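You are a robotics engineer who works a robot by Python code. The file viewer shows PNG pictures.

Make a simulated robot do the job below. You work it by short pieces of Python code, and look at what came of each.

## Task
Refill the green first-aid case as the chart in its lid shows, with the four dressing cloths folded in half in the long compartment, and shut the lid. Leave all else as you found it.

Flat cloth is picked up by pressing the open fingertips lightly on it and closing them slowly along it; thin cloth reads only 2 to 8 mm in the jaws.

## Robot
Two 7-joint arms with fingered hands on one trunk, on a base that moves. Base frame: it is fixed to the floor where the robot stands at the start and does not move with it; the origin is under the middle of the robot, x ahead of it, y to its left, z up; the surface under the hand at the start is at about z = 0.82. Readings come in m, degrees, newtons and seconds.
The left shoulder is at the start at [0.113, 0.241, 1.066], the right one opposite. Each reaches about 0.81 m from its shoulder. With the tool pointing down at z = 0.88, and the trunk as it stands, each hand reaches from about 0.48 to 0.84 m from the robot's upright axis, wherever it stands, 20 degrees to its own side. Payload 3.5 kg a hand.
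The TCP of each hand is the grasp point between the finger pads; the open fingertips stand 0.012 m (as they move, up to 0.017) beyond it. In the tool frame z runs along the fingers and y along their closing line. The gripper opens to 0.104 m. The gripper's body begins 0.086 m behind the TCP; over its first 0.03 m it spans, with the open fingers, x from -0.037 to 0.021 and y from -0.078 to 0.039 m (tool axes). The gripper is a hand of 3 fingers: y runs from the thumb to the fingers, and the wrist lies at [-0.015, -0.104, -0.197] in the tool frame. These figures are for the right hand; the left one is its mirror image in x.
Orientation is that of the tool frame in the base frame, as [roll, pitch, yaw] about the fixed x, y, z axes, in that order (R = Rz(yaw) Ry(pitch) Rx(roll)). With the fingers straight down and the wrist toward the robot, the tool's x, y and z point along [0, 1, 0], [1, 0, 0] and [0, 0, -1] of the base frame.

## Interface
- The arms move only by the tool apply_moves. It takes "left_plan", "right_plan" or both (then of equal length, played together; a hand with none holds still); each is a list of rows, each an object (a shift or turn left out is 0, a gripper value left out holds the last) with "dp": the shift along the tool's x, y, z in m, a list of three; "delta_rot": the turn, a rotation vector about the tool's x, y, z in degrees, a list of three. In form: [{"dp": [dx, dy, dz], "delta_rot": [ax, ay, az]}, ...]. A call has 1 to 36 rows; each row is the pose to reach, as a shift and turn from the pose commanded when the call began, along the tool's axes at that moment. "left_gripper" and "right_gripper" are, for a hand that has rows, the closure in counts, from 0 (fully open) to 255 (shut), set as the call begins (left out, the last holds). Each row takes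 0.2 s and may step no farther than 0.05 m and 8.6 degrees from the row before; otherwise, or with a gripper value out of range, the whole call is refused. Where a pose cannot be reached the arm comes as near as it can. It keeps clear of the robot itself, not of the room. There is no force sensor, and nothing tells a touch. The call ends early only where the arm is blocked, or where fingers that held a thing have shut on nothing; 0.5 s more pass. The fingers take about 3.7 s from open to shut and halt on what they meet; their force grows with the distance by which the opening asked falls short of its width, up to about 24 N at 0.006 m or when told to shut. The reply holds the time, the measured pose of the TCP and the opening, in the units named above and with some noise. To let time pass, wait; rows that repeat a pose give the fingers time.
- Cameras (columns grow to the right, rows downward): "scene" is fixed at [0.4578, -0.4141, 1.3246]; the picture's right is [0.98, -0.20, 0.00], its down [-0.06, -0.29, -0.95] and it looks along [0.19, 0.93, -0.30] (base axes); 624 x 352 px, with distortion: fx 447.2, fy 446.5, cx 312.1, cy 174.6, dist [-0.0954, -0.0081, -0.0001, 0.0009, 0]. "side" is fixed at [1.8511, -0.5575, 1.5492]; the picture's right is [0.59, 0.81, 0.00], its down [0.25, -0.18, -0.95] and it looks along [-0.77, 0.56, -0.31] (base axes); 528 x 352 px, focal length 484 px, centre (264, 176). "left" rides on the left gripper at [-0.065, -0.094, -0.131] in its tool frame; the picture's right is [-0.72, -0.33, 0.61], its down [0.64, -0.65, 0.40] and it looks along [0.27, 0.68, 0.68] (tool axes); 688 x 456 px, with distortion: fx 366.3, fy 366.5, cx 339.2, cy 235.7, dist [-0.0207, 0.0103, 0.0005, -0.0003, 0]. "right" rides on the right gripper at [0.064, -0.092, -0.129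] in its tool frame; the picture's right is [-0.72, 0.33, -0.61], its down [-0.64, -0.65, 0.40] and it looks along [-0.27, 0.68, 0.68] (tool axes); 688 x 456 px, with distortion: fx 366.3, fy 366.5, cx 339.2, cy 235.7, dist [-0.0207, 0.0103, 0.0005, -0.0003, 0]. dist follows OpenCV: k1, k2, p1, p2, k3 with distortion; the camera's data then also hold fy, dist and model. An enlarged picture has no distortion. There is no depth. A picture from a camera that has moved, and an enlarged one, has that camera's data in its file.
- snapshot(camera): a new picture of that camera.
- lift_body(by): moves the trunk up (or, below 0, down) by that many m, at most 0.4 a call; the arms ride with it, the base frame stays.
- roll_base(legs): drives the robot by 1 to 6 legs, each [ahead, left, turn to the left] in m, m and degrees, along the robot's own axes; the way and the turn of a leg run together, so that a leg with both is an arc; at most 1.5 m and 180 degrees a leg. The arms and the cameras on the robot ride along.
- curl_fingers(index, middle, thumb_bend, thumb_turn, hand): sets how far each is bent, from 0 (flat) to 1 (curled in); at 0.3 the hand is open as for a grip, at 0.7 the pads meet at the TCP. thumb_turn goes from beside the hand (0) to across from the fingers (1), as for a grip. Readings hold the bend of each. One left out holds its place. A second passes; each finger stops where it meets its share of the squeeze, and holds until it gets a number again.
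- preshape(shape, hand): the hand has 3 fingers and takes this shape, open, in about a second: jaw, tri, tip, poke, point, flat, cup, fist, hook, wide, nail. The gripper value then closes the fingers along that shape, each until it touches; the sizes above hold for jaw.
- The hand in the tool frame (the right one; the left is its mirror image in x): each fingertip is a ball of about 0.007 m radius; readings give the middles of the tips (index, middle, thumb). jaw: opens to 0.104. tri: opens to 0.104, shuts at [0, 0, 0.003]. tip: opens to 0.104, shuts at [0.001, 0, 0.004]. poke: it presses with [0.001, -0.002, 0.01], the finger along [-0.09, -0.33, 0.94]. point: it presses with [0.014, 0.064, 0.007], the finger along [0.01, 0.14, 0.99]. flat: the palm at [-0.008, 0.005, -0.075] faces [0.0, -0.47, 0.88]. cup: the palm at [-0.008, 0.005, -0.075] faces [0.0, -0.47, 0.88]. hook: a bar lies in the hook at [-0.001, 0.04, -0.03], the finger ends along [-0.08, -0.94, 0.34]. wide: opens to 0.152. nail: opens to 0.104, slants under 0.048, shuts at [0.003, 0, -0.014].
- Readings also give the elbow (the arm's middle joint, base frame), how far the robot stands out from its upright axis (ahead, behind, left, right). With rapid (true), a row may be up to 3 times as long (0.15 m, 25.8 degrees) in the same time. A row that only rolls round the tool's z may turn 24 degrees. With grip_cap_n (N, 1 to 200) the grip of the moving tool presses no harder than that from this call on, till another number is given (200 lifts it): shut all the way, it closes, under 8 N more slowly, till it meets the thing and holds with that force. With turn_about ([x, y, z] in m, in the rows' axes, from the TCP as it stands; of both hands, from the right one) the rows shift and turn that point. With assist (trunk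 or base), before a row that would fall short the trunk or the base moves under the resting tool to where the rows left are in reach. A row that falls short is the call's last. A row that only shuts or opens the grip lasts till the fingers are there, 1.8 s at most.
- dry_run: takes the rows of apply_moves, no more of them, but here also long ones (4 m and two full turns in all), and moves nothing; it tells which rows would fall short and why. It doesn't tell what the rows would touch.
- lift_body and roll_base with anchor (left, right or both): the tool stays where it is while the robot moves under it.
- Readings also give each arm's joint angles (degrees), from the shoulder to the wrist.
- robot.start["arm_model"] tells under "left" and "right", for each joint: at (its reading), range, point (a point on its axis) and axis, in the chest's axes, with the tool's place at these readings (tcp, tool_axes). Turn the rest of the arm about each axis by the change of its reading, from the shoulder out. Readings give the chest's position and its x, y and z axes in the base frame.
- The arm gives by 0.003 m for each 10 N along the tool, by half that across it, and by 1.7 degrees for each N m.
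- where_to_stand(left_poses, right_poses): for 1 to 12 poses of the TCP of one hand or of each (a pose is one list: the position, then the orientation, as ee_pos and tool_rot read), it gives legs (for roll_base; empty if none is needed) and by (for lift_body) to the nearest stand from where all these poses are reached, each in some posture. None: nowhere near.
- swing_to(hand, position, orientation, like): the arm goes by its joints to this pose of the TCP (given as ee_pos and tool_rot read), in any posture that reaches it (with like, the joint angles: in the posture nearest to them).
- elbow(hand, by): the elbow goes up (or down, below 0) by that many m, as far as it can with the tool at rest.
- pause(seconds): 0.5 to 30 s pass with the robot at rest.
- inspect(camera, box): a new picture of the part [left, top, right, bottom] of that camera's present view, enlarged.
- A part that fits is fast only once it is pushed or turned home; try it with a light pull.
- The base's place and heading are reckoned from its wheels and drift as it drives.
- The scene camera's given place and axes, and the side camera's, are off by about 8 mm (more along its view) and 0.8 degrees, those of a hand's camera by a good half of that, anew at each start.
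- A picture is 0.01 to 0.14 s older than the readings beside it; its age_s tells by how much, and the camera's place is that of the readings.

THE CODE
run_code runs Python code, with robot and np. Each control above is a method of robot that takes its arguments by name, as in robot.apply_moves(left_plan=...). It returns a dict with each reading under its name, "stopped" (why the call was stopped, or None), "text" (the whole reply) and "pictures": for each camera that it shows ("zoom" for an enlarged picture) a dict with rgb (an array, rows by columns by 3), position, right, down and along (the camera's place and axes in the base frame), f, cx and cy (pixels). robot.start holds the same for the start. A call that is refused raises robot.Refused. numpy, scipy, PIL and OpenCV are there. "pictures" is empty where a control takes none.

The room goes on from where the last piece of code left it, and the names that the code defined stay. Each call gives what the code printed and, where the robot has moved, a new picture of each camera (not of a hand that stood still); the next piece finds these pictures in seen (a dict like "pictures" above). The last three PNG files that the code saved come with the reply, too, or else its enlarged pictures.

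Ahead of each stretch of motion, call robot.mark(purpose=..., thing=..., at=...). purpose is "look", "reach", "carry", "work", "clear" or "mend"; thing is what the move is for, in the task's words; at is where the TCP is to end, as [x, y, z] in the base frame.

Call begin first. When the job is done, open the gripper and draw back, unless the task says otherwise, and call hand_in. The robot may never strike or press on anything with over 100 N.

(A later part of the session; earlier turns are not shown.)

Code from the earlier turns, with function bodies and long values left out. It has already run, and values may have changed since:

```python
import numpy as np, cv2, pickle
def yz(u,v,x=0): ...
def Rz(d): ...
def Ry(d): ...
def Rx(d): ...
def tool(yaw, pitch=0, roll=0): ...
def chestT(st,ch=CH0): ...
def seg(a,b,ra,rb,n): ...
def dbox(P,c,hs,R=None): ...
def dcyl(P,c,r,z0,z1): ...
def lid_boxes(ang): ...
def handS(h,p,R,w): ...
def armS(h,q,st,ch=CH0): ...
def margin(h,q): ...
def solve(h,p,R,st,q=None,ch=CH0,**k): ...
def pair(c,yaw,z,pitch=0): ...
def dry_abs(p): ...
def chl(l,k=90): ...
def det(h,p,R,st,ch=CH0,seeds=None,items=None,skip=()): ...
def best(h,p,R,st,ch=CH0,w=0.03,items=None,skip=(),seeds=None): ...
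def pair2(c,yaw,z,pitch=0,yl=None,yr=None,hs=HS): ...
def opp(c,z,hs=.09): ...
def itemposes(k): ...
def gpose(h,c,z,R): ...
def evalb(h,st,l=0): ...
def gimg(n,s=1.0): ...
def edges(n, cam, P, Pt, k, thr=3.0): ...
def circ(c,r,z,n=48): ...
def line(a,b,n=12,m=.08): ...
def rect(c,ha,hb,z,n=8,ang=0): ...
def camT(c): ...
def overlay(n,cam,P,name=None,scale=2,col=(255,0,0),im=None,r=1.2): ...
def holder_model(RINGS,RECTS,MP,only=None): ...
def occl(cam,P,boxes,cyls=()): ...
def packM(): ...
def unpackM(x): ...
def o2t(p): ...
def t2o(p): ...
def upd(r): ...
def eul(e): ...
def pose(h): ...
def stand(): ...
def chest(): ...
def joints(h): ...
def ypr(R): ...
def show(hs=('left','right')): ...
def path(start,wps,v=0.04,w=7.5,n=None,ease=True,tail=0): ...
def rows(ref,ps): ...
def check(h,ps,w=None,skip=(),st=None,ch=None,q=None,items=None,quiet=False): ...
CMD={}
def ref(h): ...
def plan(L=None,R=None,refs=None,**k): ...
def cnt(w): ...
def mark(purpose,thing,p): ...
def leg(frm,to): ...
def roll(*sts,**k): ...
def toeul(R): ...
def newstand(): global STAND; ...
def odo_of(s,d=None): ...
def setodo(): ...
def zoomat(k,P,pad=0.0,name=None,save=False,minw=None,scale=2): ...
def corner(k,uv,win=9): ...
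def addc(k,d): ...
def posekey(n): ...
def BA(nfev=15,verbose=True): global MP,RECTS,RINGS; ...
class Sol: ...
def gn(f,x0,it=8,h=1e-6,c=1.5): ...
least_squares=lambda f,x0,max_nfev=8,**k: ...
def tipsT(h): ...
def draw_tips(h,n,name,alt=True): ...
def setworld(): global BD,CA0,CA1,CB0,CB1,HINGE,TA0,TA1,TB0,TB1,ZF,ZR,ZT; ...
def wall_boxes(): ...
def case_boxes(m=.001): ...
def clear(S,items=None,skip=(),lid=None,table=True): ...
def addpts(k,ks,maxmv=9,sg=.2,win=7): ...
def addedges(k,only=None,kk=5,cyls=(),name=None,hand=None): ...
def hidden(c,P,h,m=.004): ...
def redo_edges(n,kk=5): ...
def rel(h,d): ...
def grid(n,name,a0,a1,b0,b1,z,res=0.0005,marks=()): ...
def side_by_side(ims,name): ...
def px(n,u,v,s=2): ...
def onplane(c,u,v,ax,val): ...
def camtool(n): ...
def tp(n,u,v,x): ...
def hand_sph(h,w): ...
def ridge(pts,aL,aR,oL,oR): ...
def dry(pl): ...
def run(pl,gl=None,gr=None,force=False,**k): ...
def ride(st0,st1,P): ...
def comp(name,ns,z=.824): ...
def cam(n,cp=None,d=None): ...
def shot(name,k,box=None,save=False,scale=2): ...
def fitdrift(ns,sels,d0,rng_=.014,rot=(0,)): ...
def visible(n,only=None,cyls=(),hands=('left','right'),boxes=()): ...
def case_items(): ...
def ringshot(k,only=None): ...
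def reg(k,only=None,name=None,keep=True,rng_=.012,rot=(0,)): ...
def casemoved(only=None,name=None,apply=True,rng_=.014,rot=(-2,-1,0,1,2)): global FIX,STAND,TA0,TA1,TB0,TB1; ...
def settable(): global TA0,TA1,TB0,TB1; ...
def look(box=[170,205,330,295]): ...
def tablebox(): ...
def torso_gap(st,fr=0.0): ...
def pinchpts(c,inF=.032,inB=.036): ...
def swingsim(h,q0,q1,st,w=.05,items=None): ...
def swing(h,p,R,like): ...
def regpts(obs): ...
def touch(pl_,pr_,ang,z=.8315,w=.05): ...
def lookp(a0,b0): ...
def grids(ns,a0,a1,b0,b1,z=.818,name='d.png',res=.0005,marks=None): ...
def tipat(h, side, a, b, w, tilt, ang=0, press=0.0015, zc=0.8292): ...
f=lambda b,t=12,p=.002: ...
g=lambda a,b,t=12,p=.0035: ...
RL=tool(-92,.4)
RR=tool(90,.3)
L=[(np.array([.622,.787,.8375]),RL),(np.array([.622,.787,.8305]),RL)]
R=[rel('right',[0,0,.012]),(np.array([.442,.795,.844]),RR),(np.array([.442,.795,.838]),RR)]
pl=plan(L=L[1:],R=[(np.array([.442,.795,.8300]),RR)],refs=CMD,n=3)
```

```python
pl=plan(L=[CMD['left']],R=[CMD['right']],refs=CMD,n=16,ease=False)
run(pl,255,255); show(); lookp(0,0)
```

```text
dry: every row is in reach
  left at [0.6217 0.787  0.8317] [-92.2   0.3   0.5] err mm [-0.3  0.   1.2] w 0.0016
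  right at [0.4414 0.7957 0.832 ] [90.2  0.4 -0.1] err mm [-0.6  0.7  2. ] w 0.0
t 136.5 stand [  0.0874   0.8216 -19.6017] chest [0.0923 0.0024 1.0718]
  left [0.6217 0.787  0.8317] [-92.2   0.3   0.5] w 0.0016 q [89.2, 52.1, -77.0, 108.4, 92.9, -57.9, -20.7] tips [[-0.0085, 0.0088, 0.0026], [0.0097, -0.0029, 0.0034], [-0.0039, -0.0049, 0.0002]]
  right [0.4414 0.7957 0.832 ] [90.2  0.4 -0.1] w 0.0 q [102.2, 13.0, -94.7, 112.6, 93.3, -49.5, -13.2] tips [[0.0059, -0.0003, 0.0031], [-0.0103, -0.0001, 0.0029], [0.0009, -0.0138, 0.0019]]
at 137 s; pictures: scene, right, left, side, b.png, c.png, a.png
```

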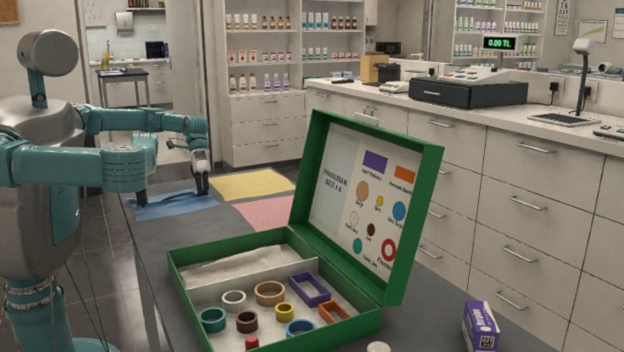

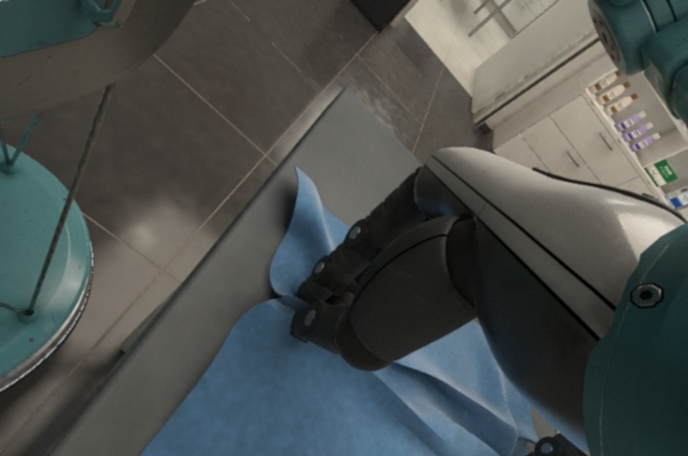

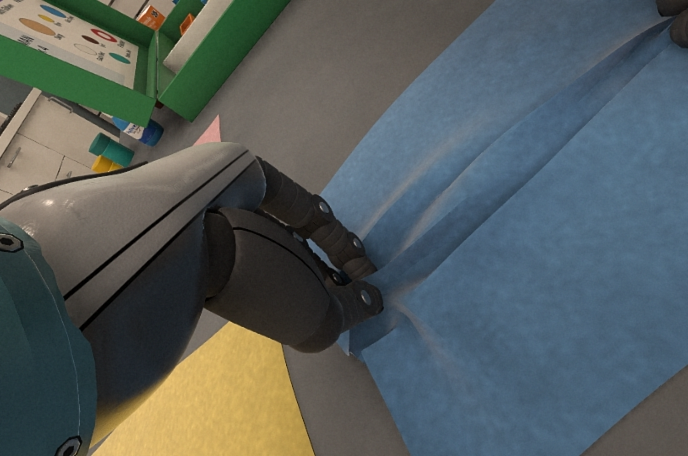

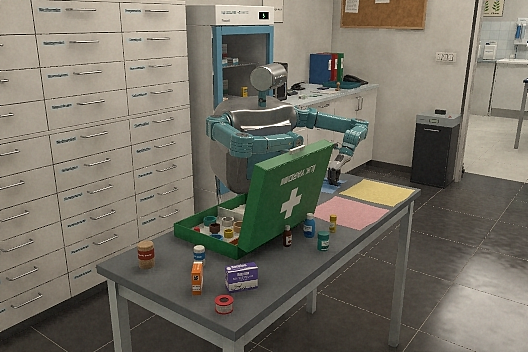

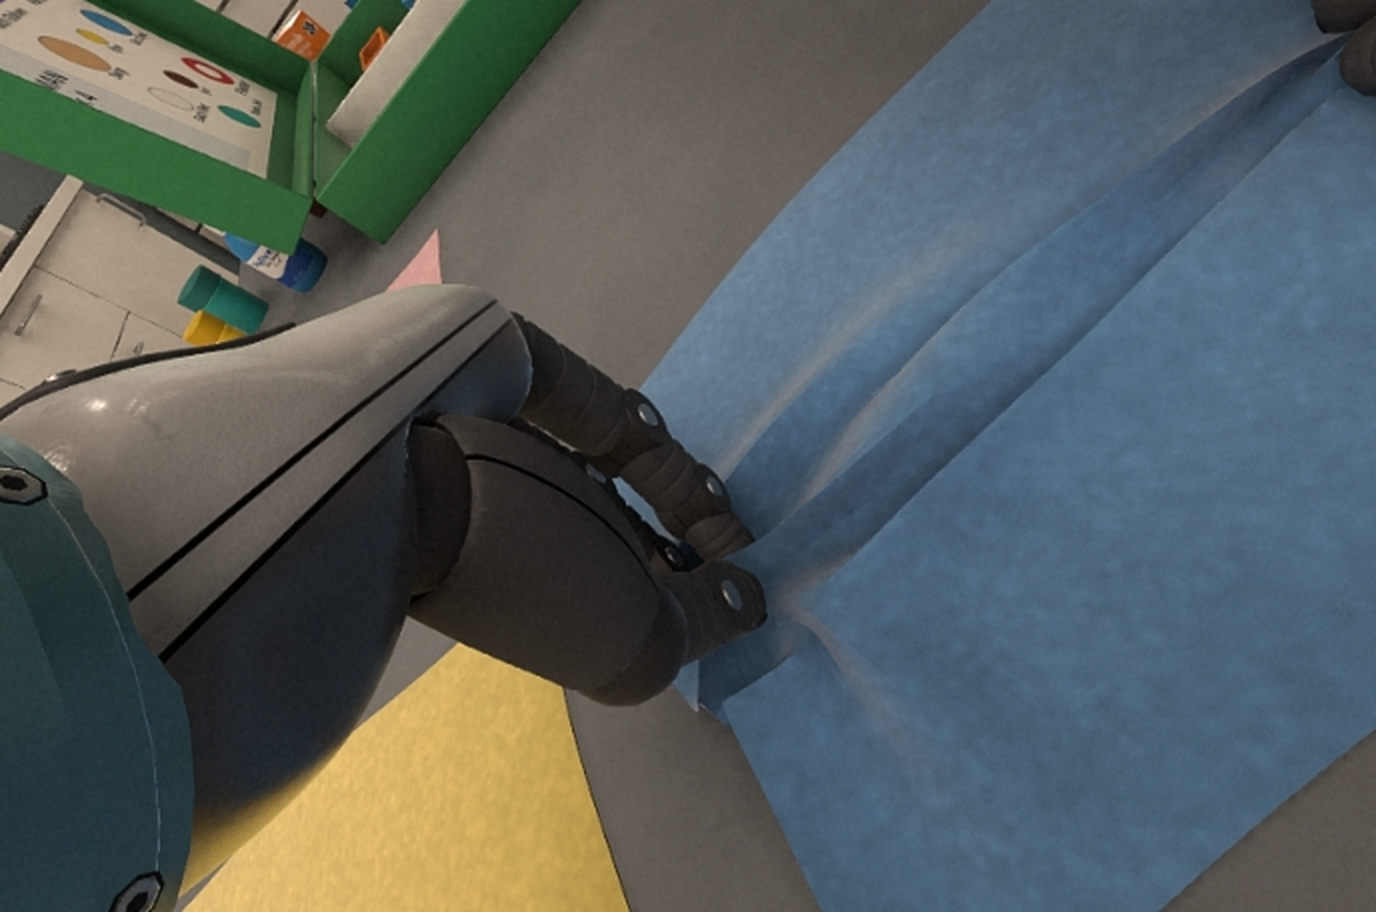

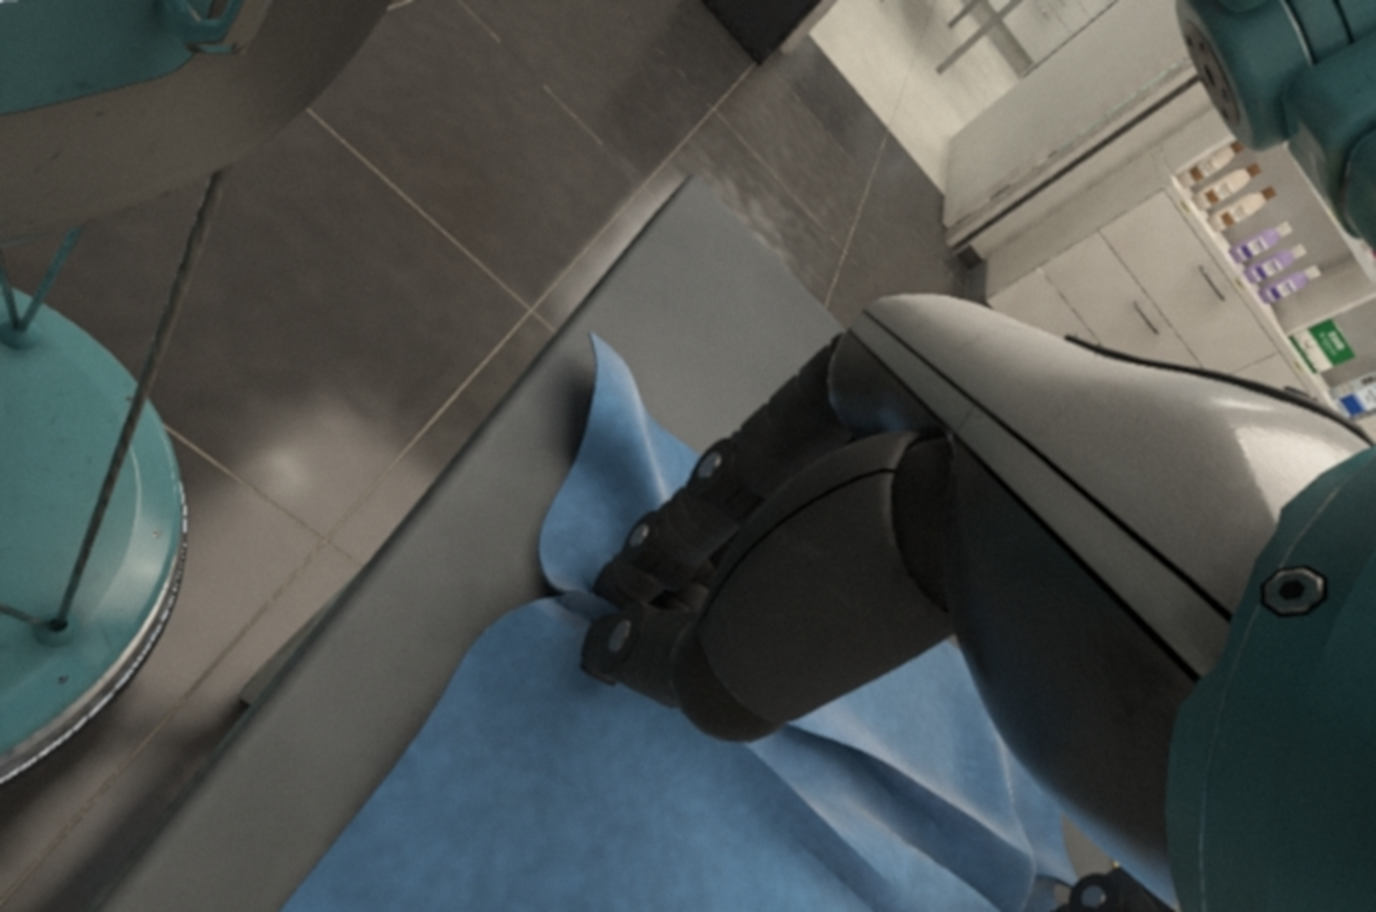

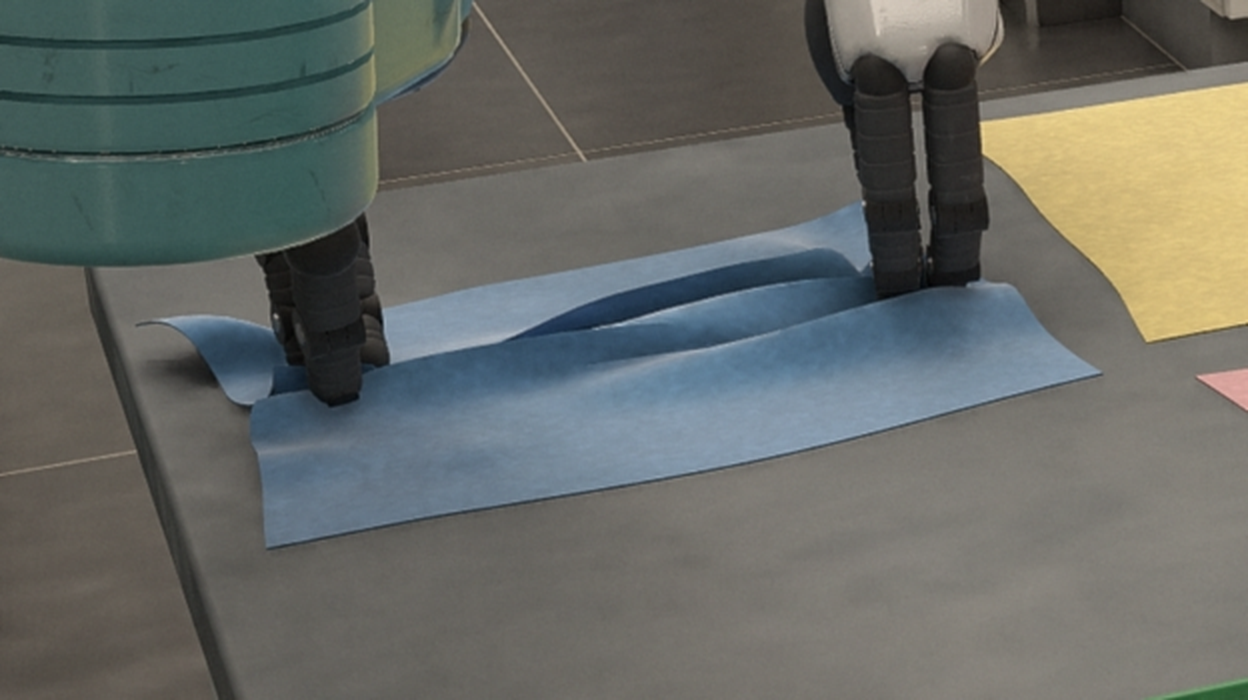

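```python
shot('c','right',[240,250,400,356],True)
shot('b','left',[290,230,450,336+30],True)
shot('b2','left',[590,0,688,65],True)
```

```text
at 137 s; pictures: c.png, b.png, b2.png
```

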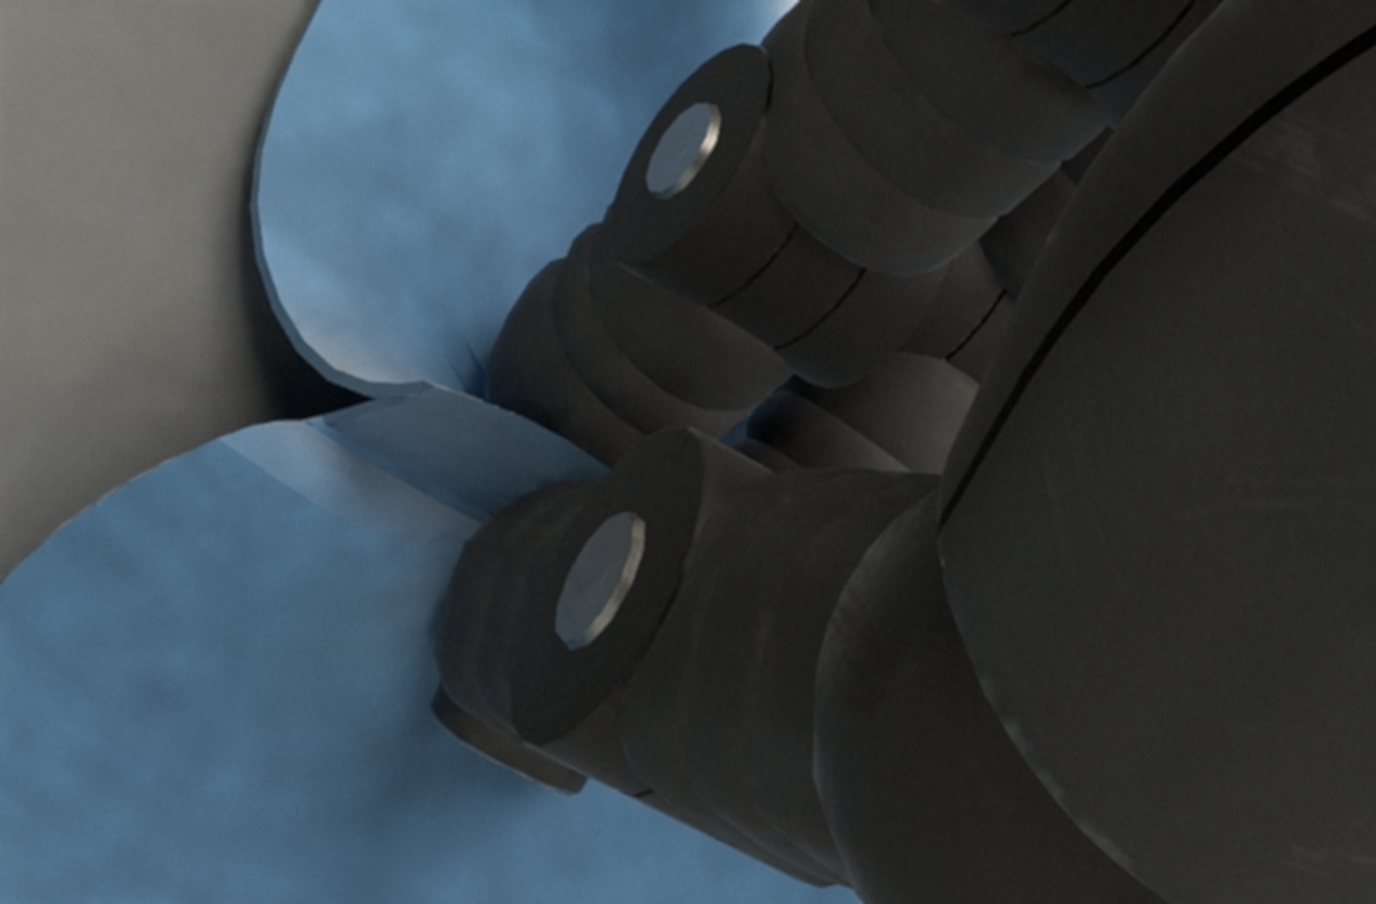

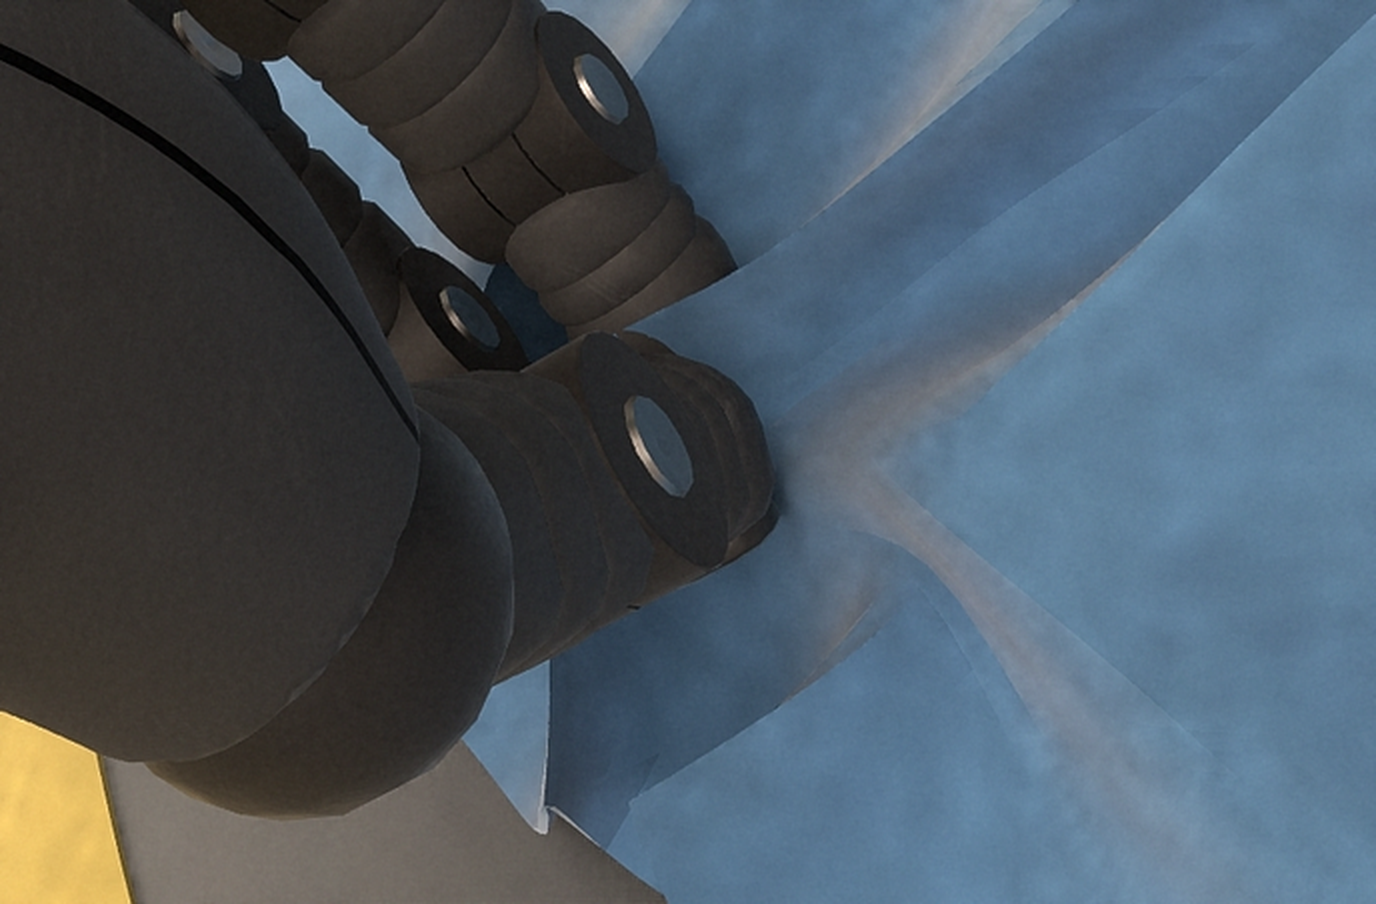

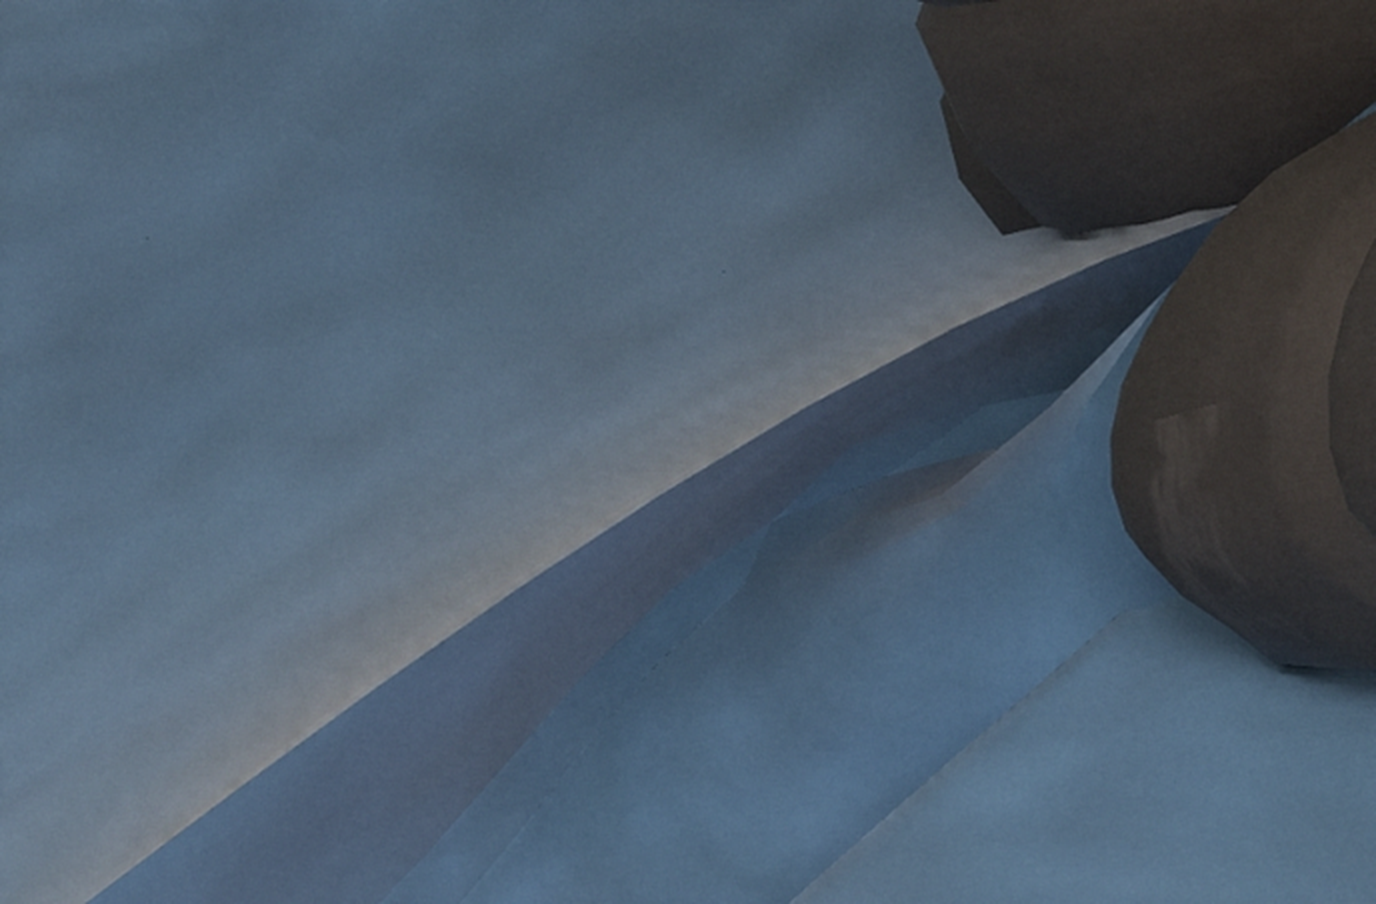

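```python
shot('b','left',None); shot('c','right',None); zoomat('scene',np.r_[tipsT('left'),tipsT('right')]-[0,0,.01],25,'a')
zoomat('side',[[.65,.70,.82],[.65,.9,.82]],0,'s2',True,minw=60)
zoomat('scene',tipsT('right')-[0,0,.005],12,'a2',True,minw=60)
grids('bac',.37,.70,.65,.96,name='e.png')
```

```text
at 137 s; pictures: s2.png, a2.png, e.png
```

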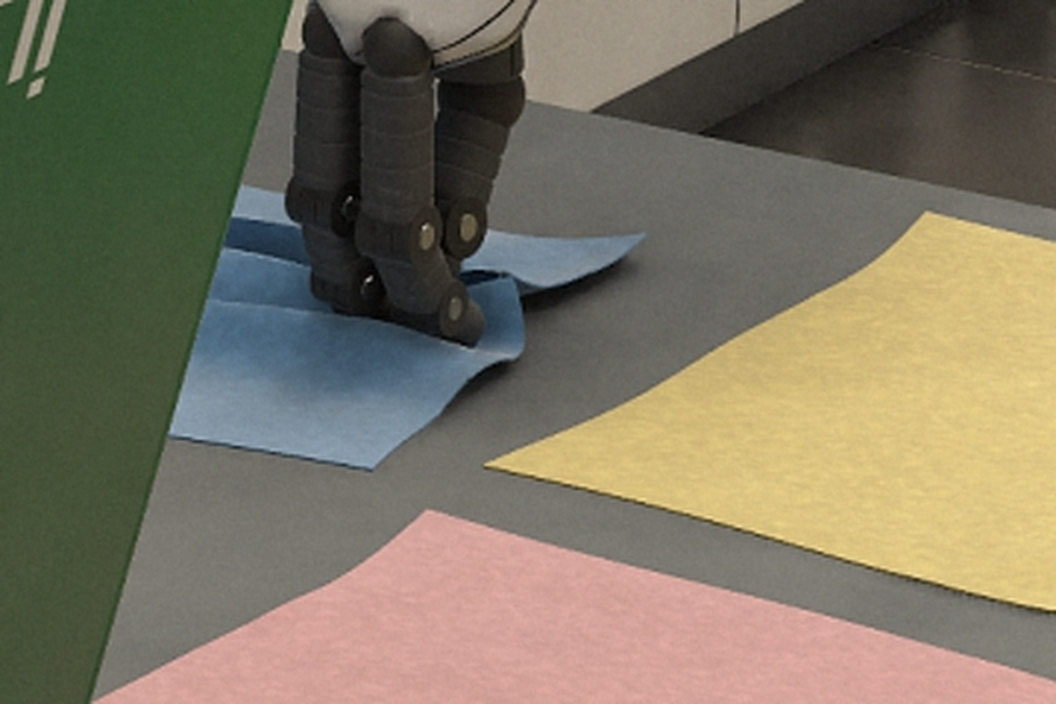

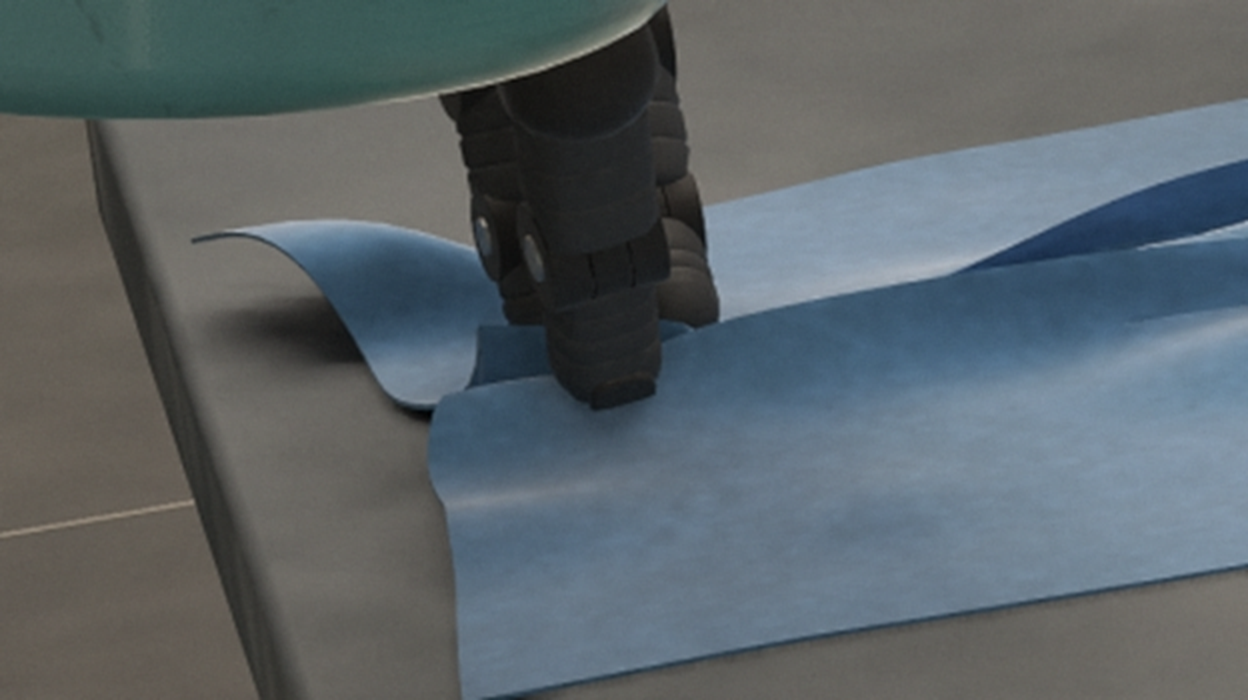

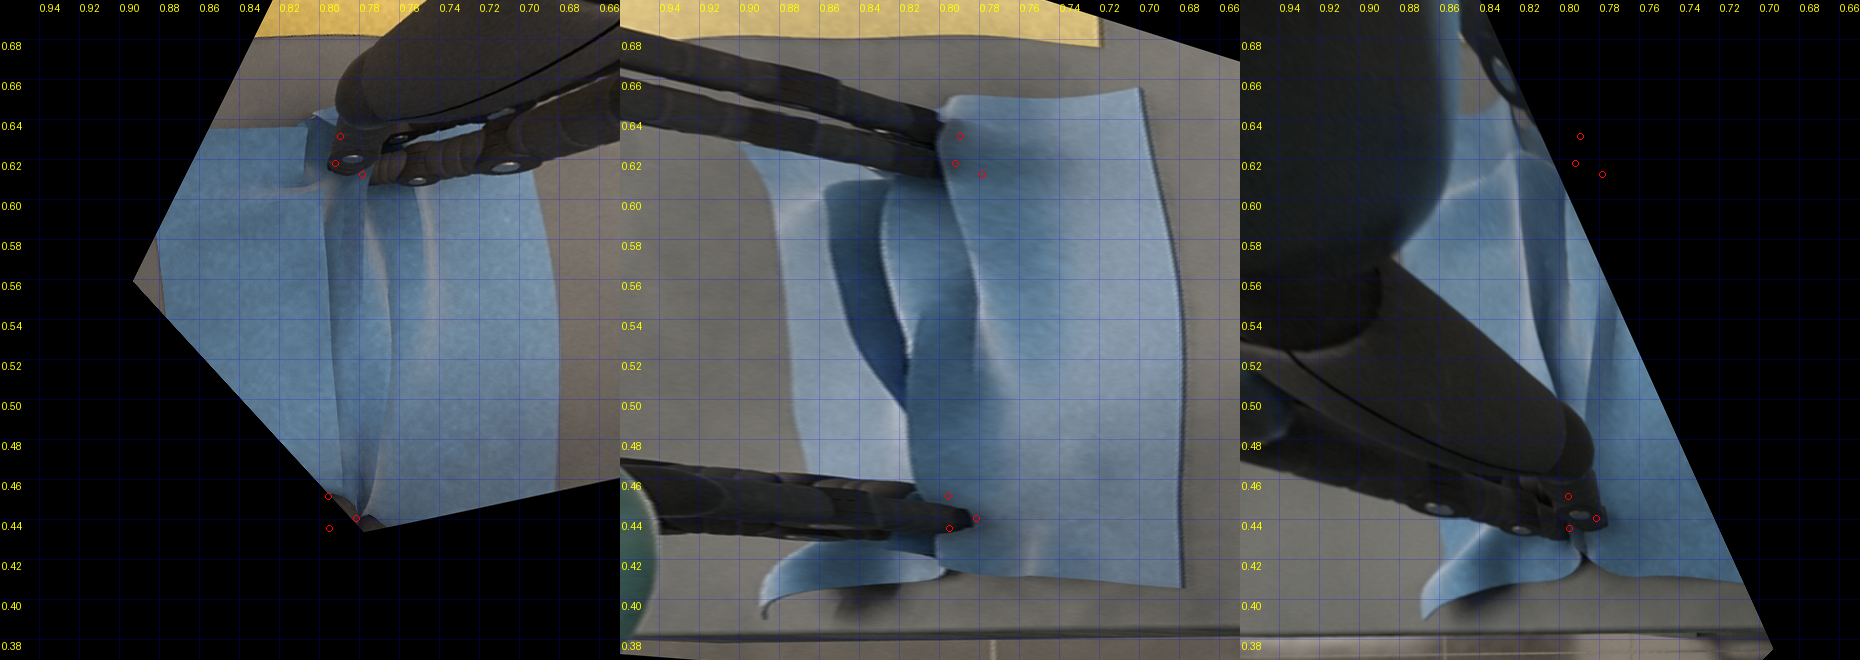

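```python
mark('carry','blue dressing cloth',np.array([.44,.795,1.0]))
pl=plan(L=[rel('left',[.001,.002,.045])],R=[rel('right',[-.001,-.002,.045])],refs=CMD,v=.010)
run(pl); show(); lookp(0,0)
```

```text
dry: every row is in reach
  left at [0.6227 0.7886 0.876 ] [-92.1   0.3   0.4] err mm [-0.3 -0.4  0.5] w 0.0016
  right at [0.4403 0.7933 0.8753] [90.2  0.3  0. ] err mm [-0.7  0.3  0.3] w 0.0
t 138.4 stand [  0.0874   0.8216 -19.6017] chest [0.0926 0.0024 1.0718]
  left [0.6227 0.7886 0.876 ] [-92.1   0.3   0.4] w 0.0016 q [93.3, 52.2, -73.8, 108.9, 96.6, -63.1, -19.1] tips [[-0.0085, 0.0088, 0.0026], [0.0102, -0.004, 0.0026], [-0.0039, -0.0049, 0.0002]]
  right [0.4403 0.7933 0.8753] [90.2  0.3  0. ] w 0.0 q [105.9, 13.6, -89.7, 113.6, 98.4, -53.4, -12.4] tips [[0.0059, -0.0003, 0.0031], [-0.0103, -0.0001, 0.0029], [0.0009, -0.0138, 0.0019]]
at 138 s; pictures: scene, right, left, side, b.png, c.png, a.png
```

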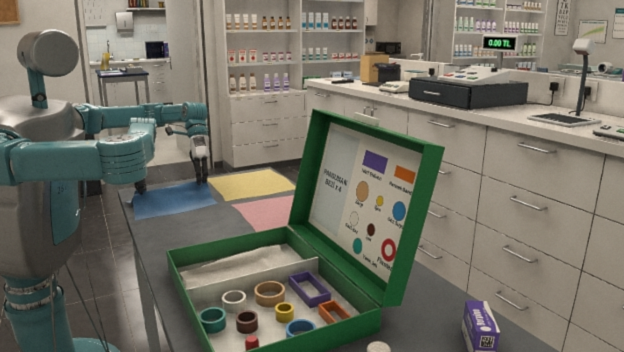

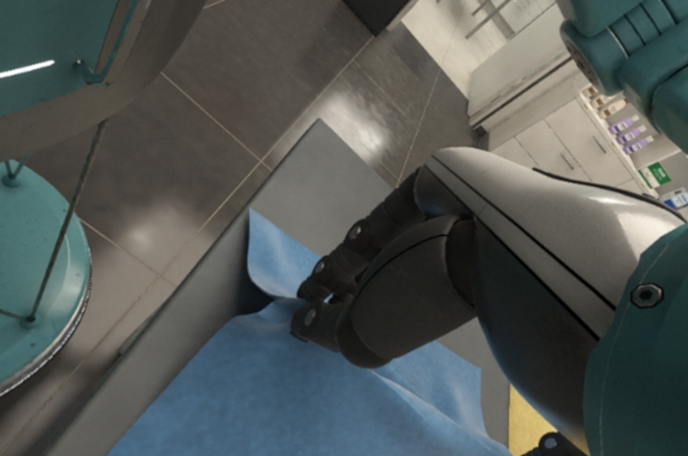

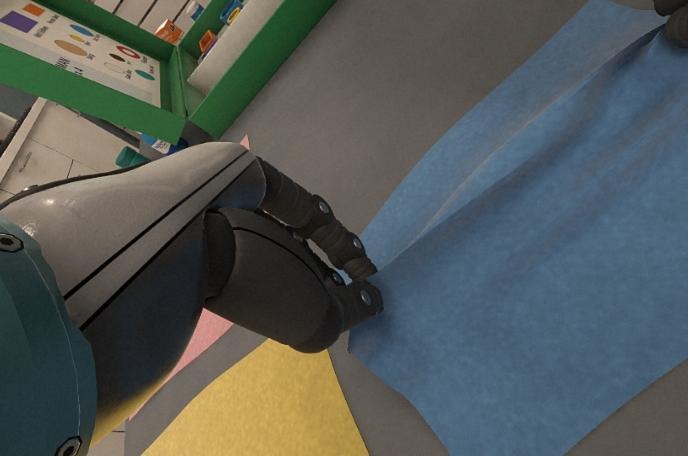

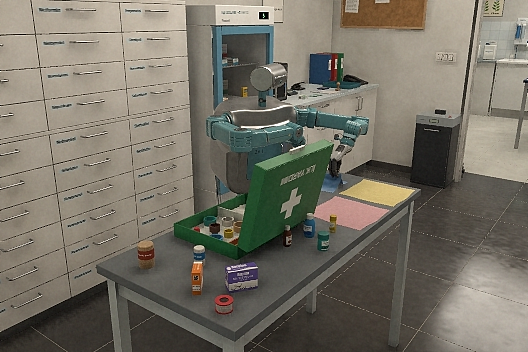

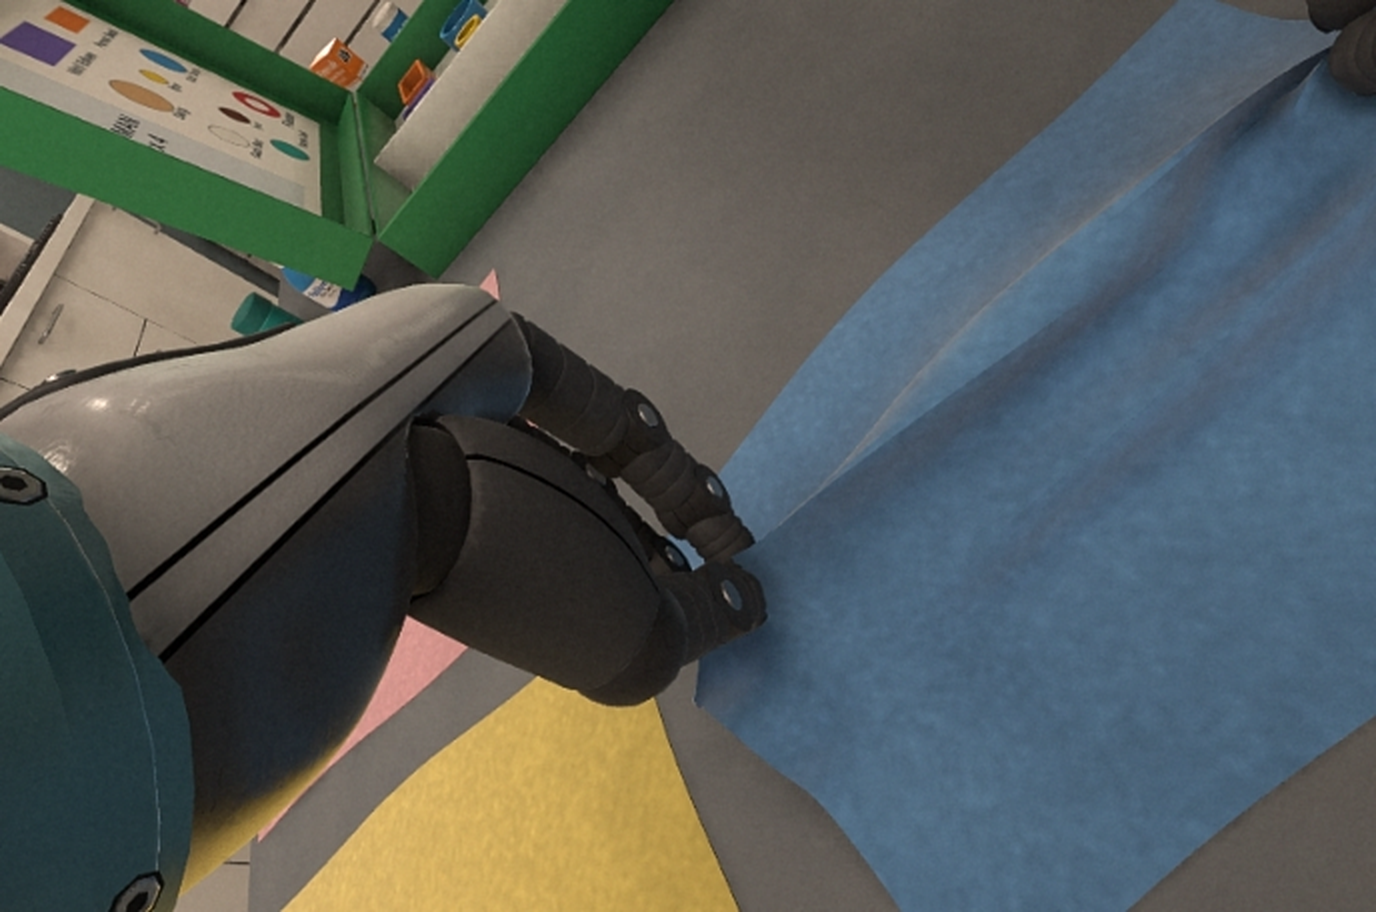

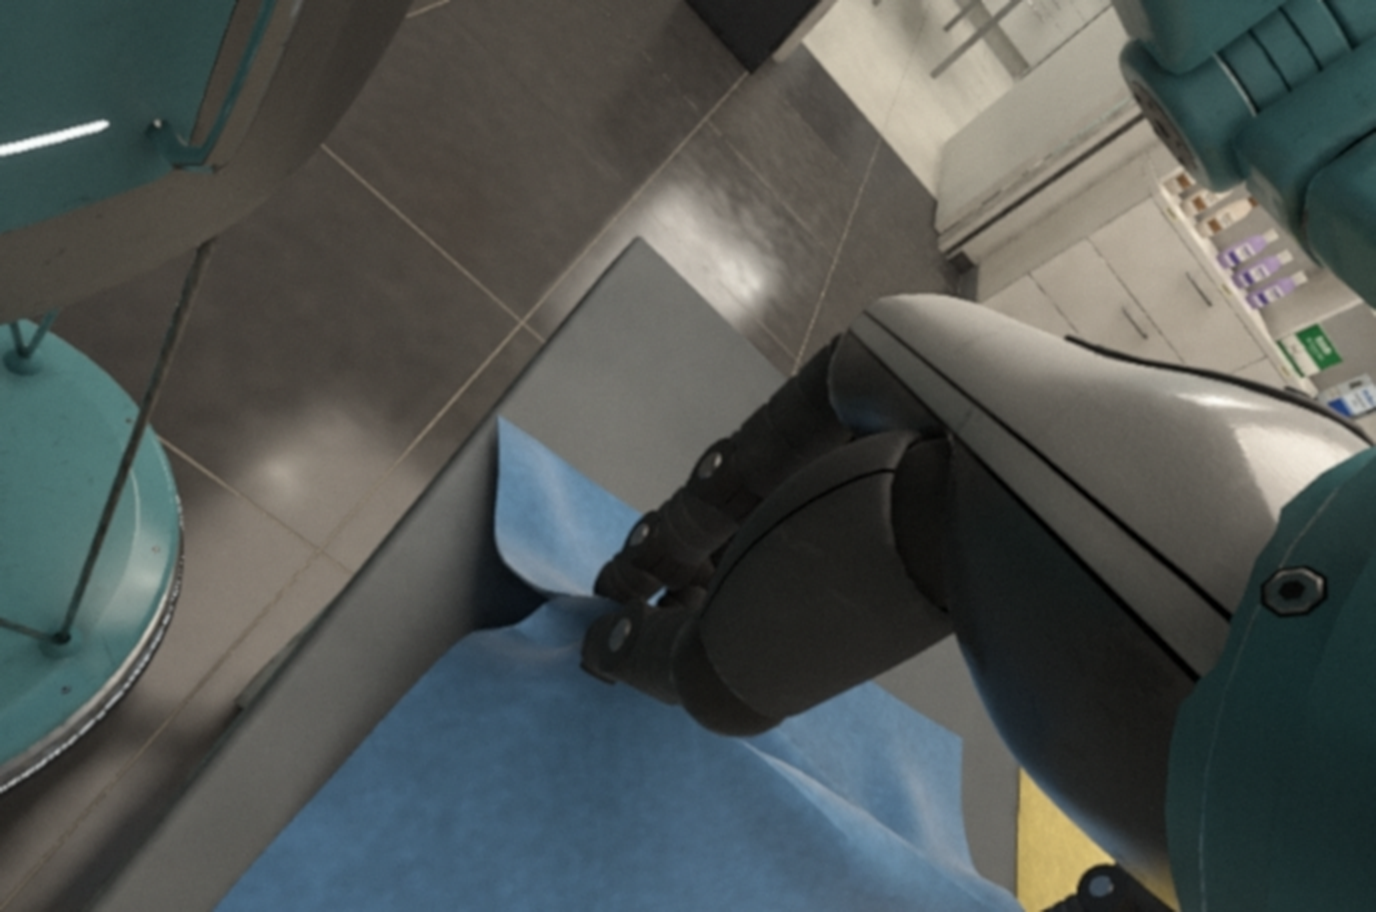

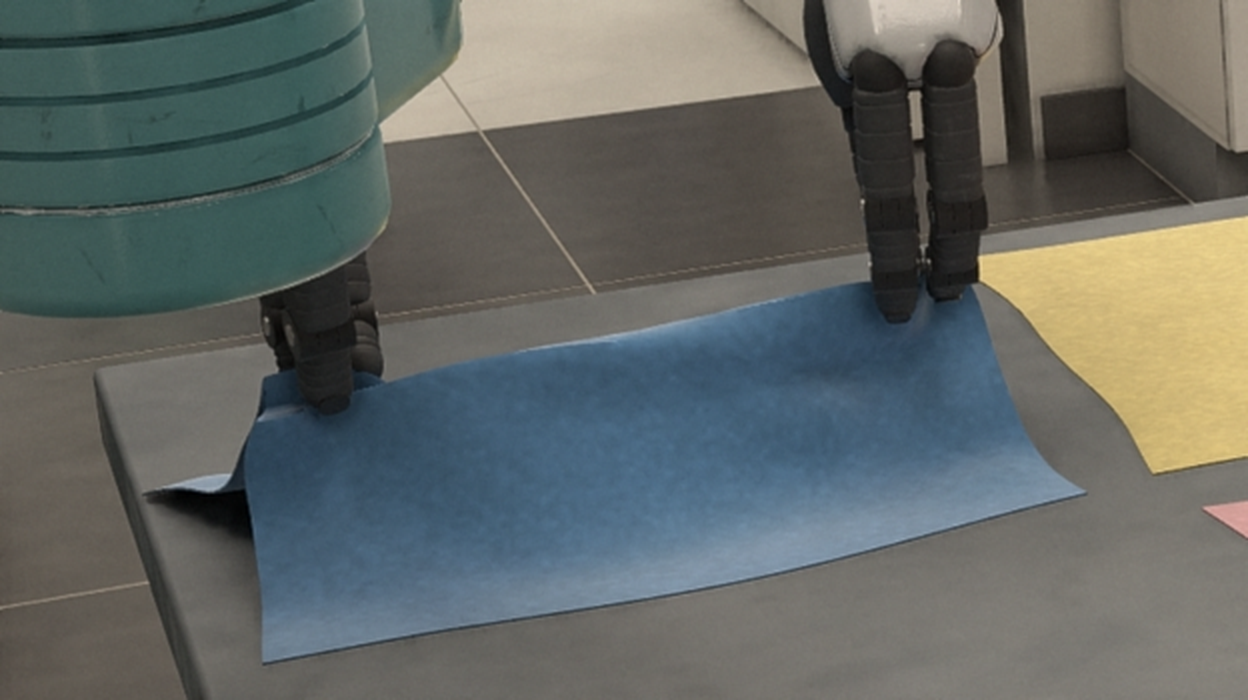

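```python
SP=(0.11,0.44,-20.0)
st=stand()
tL=(np.array([.676,.31,1.01]),tool(-90,0)); tR=(np.array([.490,.31,1.01]),tool(90,0))
uL=ride(SP,st,tL); uR=ride(SP,st,tR); print(uL[0],uR[0])
L=[(np.array([.626,.785,.93]),tool(-91,0)),uL]; R=[(np.array([.442,.787,.93]),tool(90,0)),uR]
pl=plan(L=L,R=R,refs=CMD,v=.025)
q={h:check(h,pl[h][1],w=.0) for h in pl}
for s in np.linspace(0,1,5):
    s_=tuple(np.array(st)*(1-s)+np.array(SP)*s)
    for h,u in(('left',uL),('right',uR)): check(h,[ride(st,s_,u)],w=0,st=s_,q=q[h])
pts=[(.234,.99),(.226,.961),(.227,.947),(.24,.93),(.265,.908),(.295,.885),(.316,.867),(.326,.856)]
pts=[(p[0],p[1],0,12*i/7) for i,p in enumerate(pts)]
rr=ridge(pts,.676,.490,0,0)
for h,k,t in(('left','L',tL),('right','R',tR)): check(h,path(t,rr[k],v=.02),w=0,st=SP,q=q[h],skip=('case',))
print(torso_gap(SP)); dry(pl)
```

```text
[0.6543 0.6956 1.01  ] [0.4683 0.6943 1.01  ]
  left: n=10 ikerr=0.0000 margin=(36, 0) hand=(0.058, 'table', 0) arm=(0.1921, 'table', 0) self=(0.062, 9) qend=[110.  30. -70.  84. 101. -77. -14.]
  right: n=10 ikerr=0.0000 margin=(31, 0) hand=(0.0577, 'table', 0) arm=(0.1657, 'case', 0) self=(0.036, 1) qend=[112.  25. -72. 105. 119. -75. -26.]
  left: n=1 ikerr=0.0000 margin=(38, 0) hand=(0.1808, 'table', 0) arm=(0.2061, 'table', 0) self=(0.062, 0) qend=[110.  30. -70.  84. 101. -77. -14.]
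  right: n=1 ikerr=0.0000 margin=(39, 0) hand=(0.1808, 'table', 0) arm=(0.2043, 'case', 0) self=(0.053, 0) qend=[112.  25. -71. 105. 119. -76. -26.]
  left: n=1 ikerr=0.0000 margin=(38, 0) hand=(0.1808, 'table', 0) arm=(0.204, 'table', 0) self=(0.062, 0) qend=[110.  30. -70.  84. 101. -77. -14.]
  right: n=1 ikerr=0.0000 margin=(39, 0) hand=(0.1808, 'table', 0) arm=(0.2026, 'case', 0) self=(0.053, 0) qend=[112.  25. -71. 105. 119. -76. -26.]
  left: n=1 ikerr=0.0000 margin=(38, 0) hand=(0.1297, 'lid', 0) arm=(0.2031, 'table', 0) self=(0.062, 0) qend=[110.  30. -70.  84. 101. -77. -14.]
  right: n=1 ikerr=0.0000 margin=(39, 0) hand=(0.1808, 'table', 0) arm=(0.201, 'case', 0) self=(0.053, 0) qend=[112.  25. -71. 105. 119. -76. -26.]
  left: n=1 ikerr=0.0000 margin=(38, 0) hand=(0.0745, 'lid', 0) arm=(0.1501, 'lid', 0) self=(0.062, 0) qend=[110.  30. -70.  84. 101. -77. -14.]
  right: n=1 ikerr=0.0000 margin=(39, 0) hand=(0.1356, 'case', 0) arm=(0.1994, 'case', 0) self=(0.053, 0) qend=[112.  25. -71. 105. 119. -76. -26.]
  left: n=1 ikerr=0.0000 margin=(38, 0) hand=(0.0599, 'lid', 0) arm=(0.0893, 'lid', 0) self=(0.062, 0) qend=[110.  30. -70.  84. 101. -77. -14.]
  right: n=1 ikerr=0.0000 margin=(39, 0) hand=(0.1378, 'case', 0) arm=(0.198, 'case', 0) self=(0.053, 0) qend=[112.  25. -71. 105. 119. -76. -26.]
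  left: n=15 ikerr=0.0000 margin=(39, 0) hand=(0.0253, 'lid', 14) arm=(0.0491, 'lid', 10) self=(0.041, 4) qend=[ 93.  37. -75.  93.  91. -62. -17.]
  right: n=15 ikerr=0.0000 margin=(32, 10) hand=(0.026, 'table', 14) arm=(0.118, 'table', 14) self=(0.056, 0) qend=[ 86.  31. -76. 112. 105. -59. -38.]
0.073
  dry: every row is in reach
at 138 s; pictures: scene, side
```

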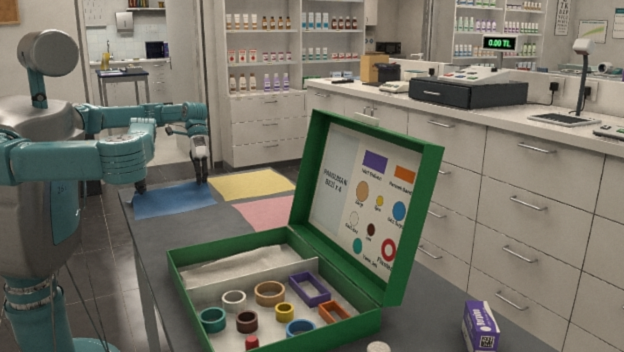

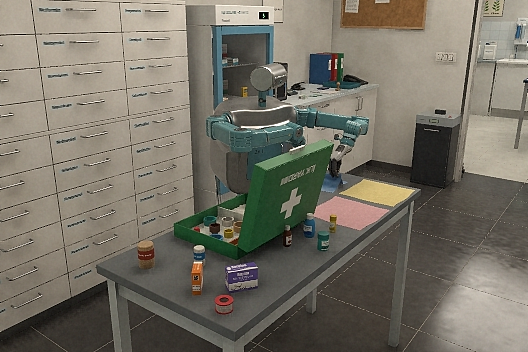

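```python
L=[(np.array([.626,.785,.96]),tool(-91,0)),(np.array([.634,.76,.998]),tool(-90.5,0)),uL]; R=[(np.array([.442,.787,.96]),tool(90,0)),(np.array([.449,.76,.998]),tool(90,0)),uR]
pl=plan(L=L,R=R,refs=CMD,v=.026)
run(pl); show(); 
shot('b','left',None,True); shot('c','right',None,True); zoomat('scene',np.r_[tipsT('left'),tipsT('right')-[0,0,.13]],25,'a',True)
```

```text
dry: every row is in reach
  left at [0.6528 0.6952 1.0101] [-89.8  -0.2   0.4] err mm [-1.6 -0.3  0.1] w 0.0016
  right at [0.4676 0.6938 1.0098] [90.3  0.4  0. ] err mm [-0.8 -0.5 -0.2] w 0.0
t 140.8 stand [  0.0874   0.8216 -19.6017] chest [0.0931 0.0024 1.0703]
  left [0.6528 0.6952 1.0101] [-89.8  -0.2   0.4] w 0.0016 q [110.7, 30.1, -70.8, 84.6, 101.3, -76.5, -13.6] tips [[-0.0085, 0.0088, 0.0026], [0.0102, -0.004, 0.0026], [-0.0027, -0.0052, 0.0]]
  right [0.4676 0.6938 1.0098] [90.3  0.4  0. ] w 0.0 q [114.6, 26.0, -74.1, 105.5, 120.9, -73.2, -27.2] tips [[0.0059, -0.0003, 0.0031], [-0.0103, -0.0001, 0.0029], [0.0009, -0.0138, 0.0019]]
at 142 s; pictures: scene, right, left, side, b.png, c.png, a.png
```

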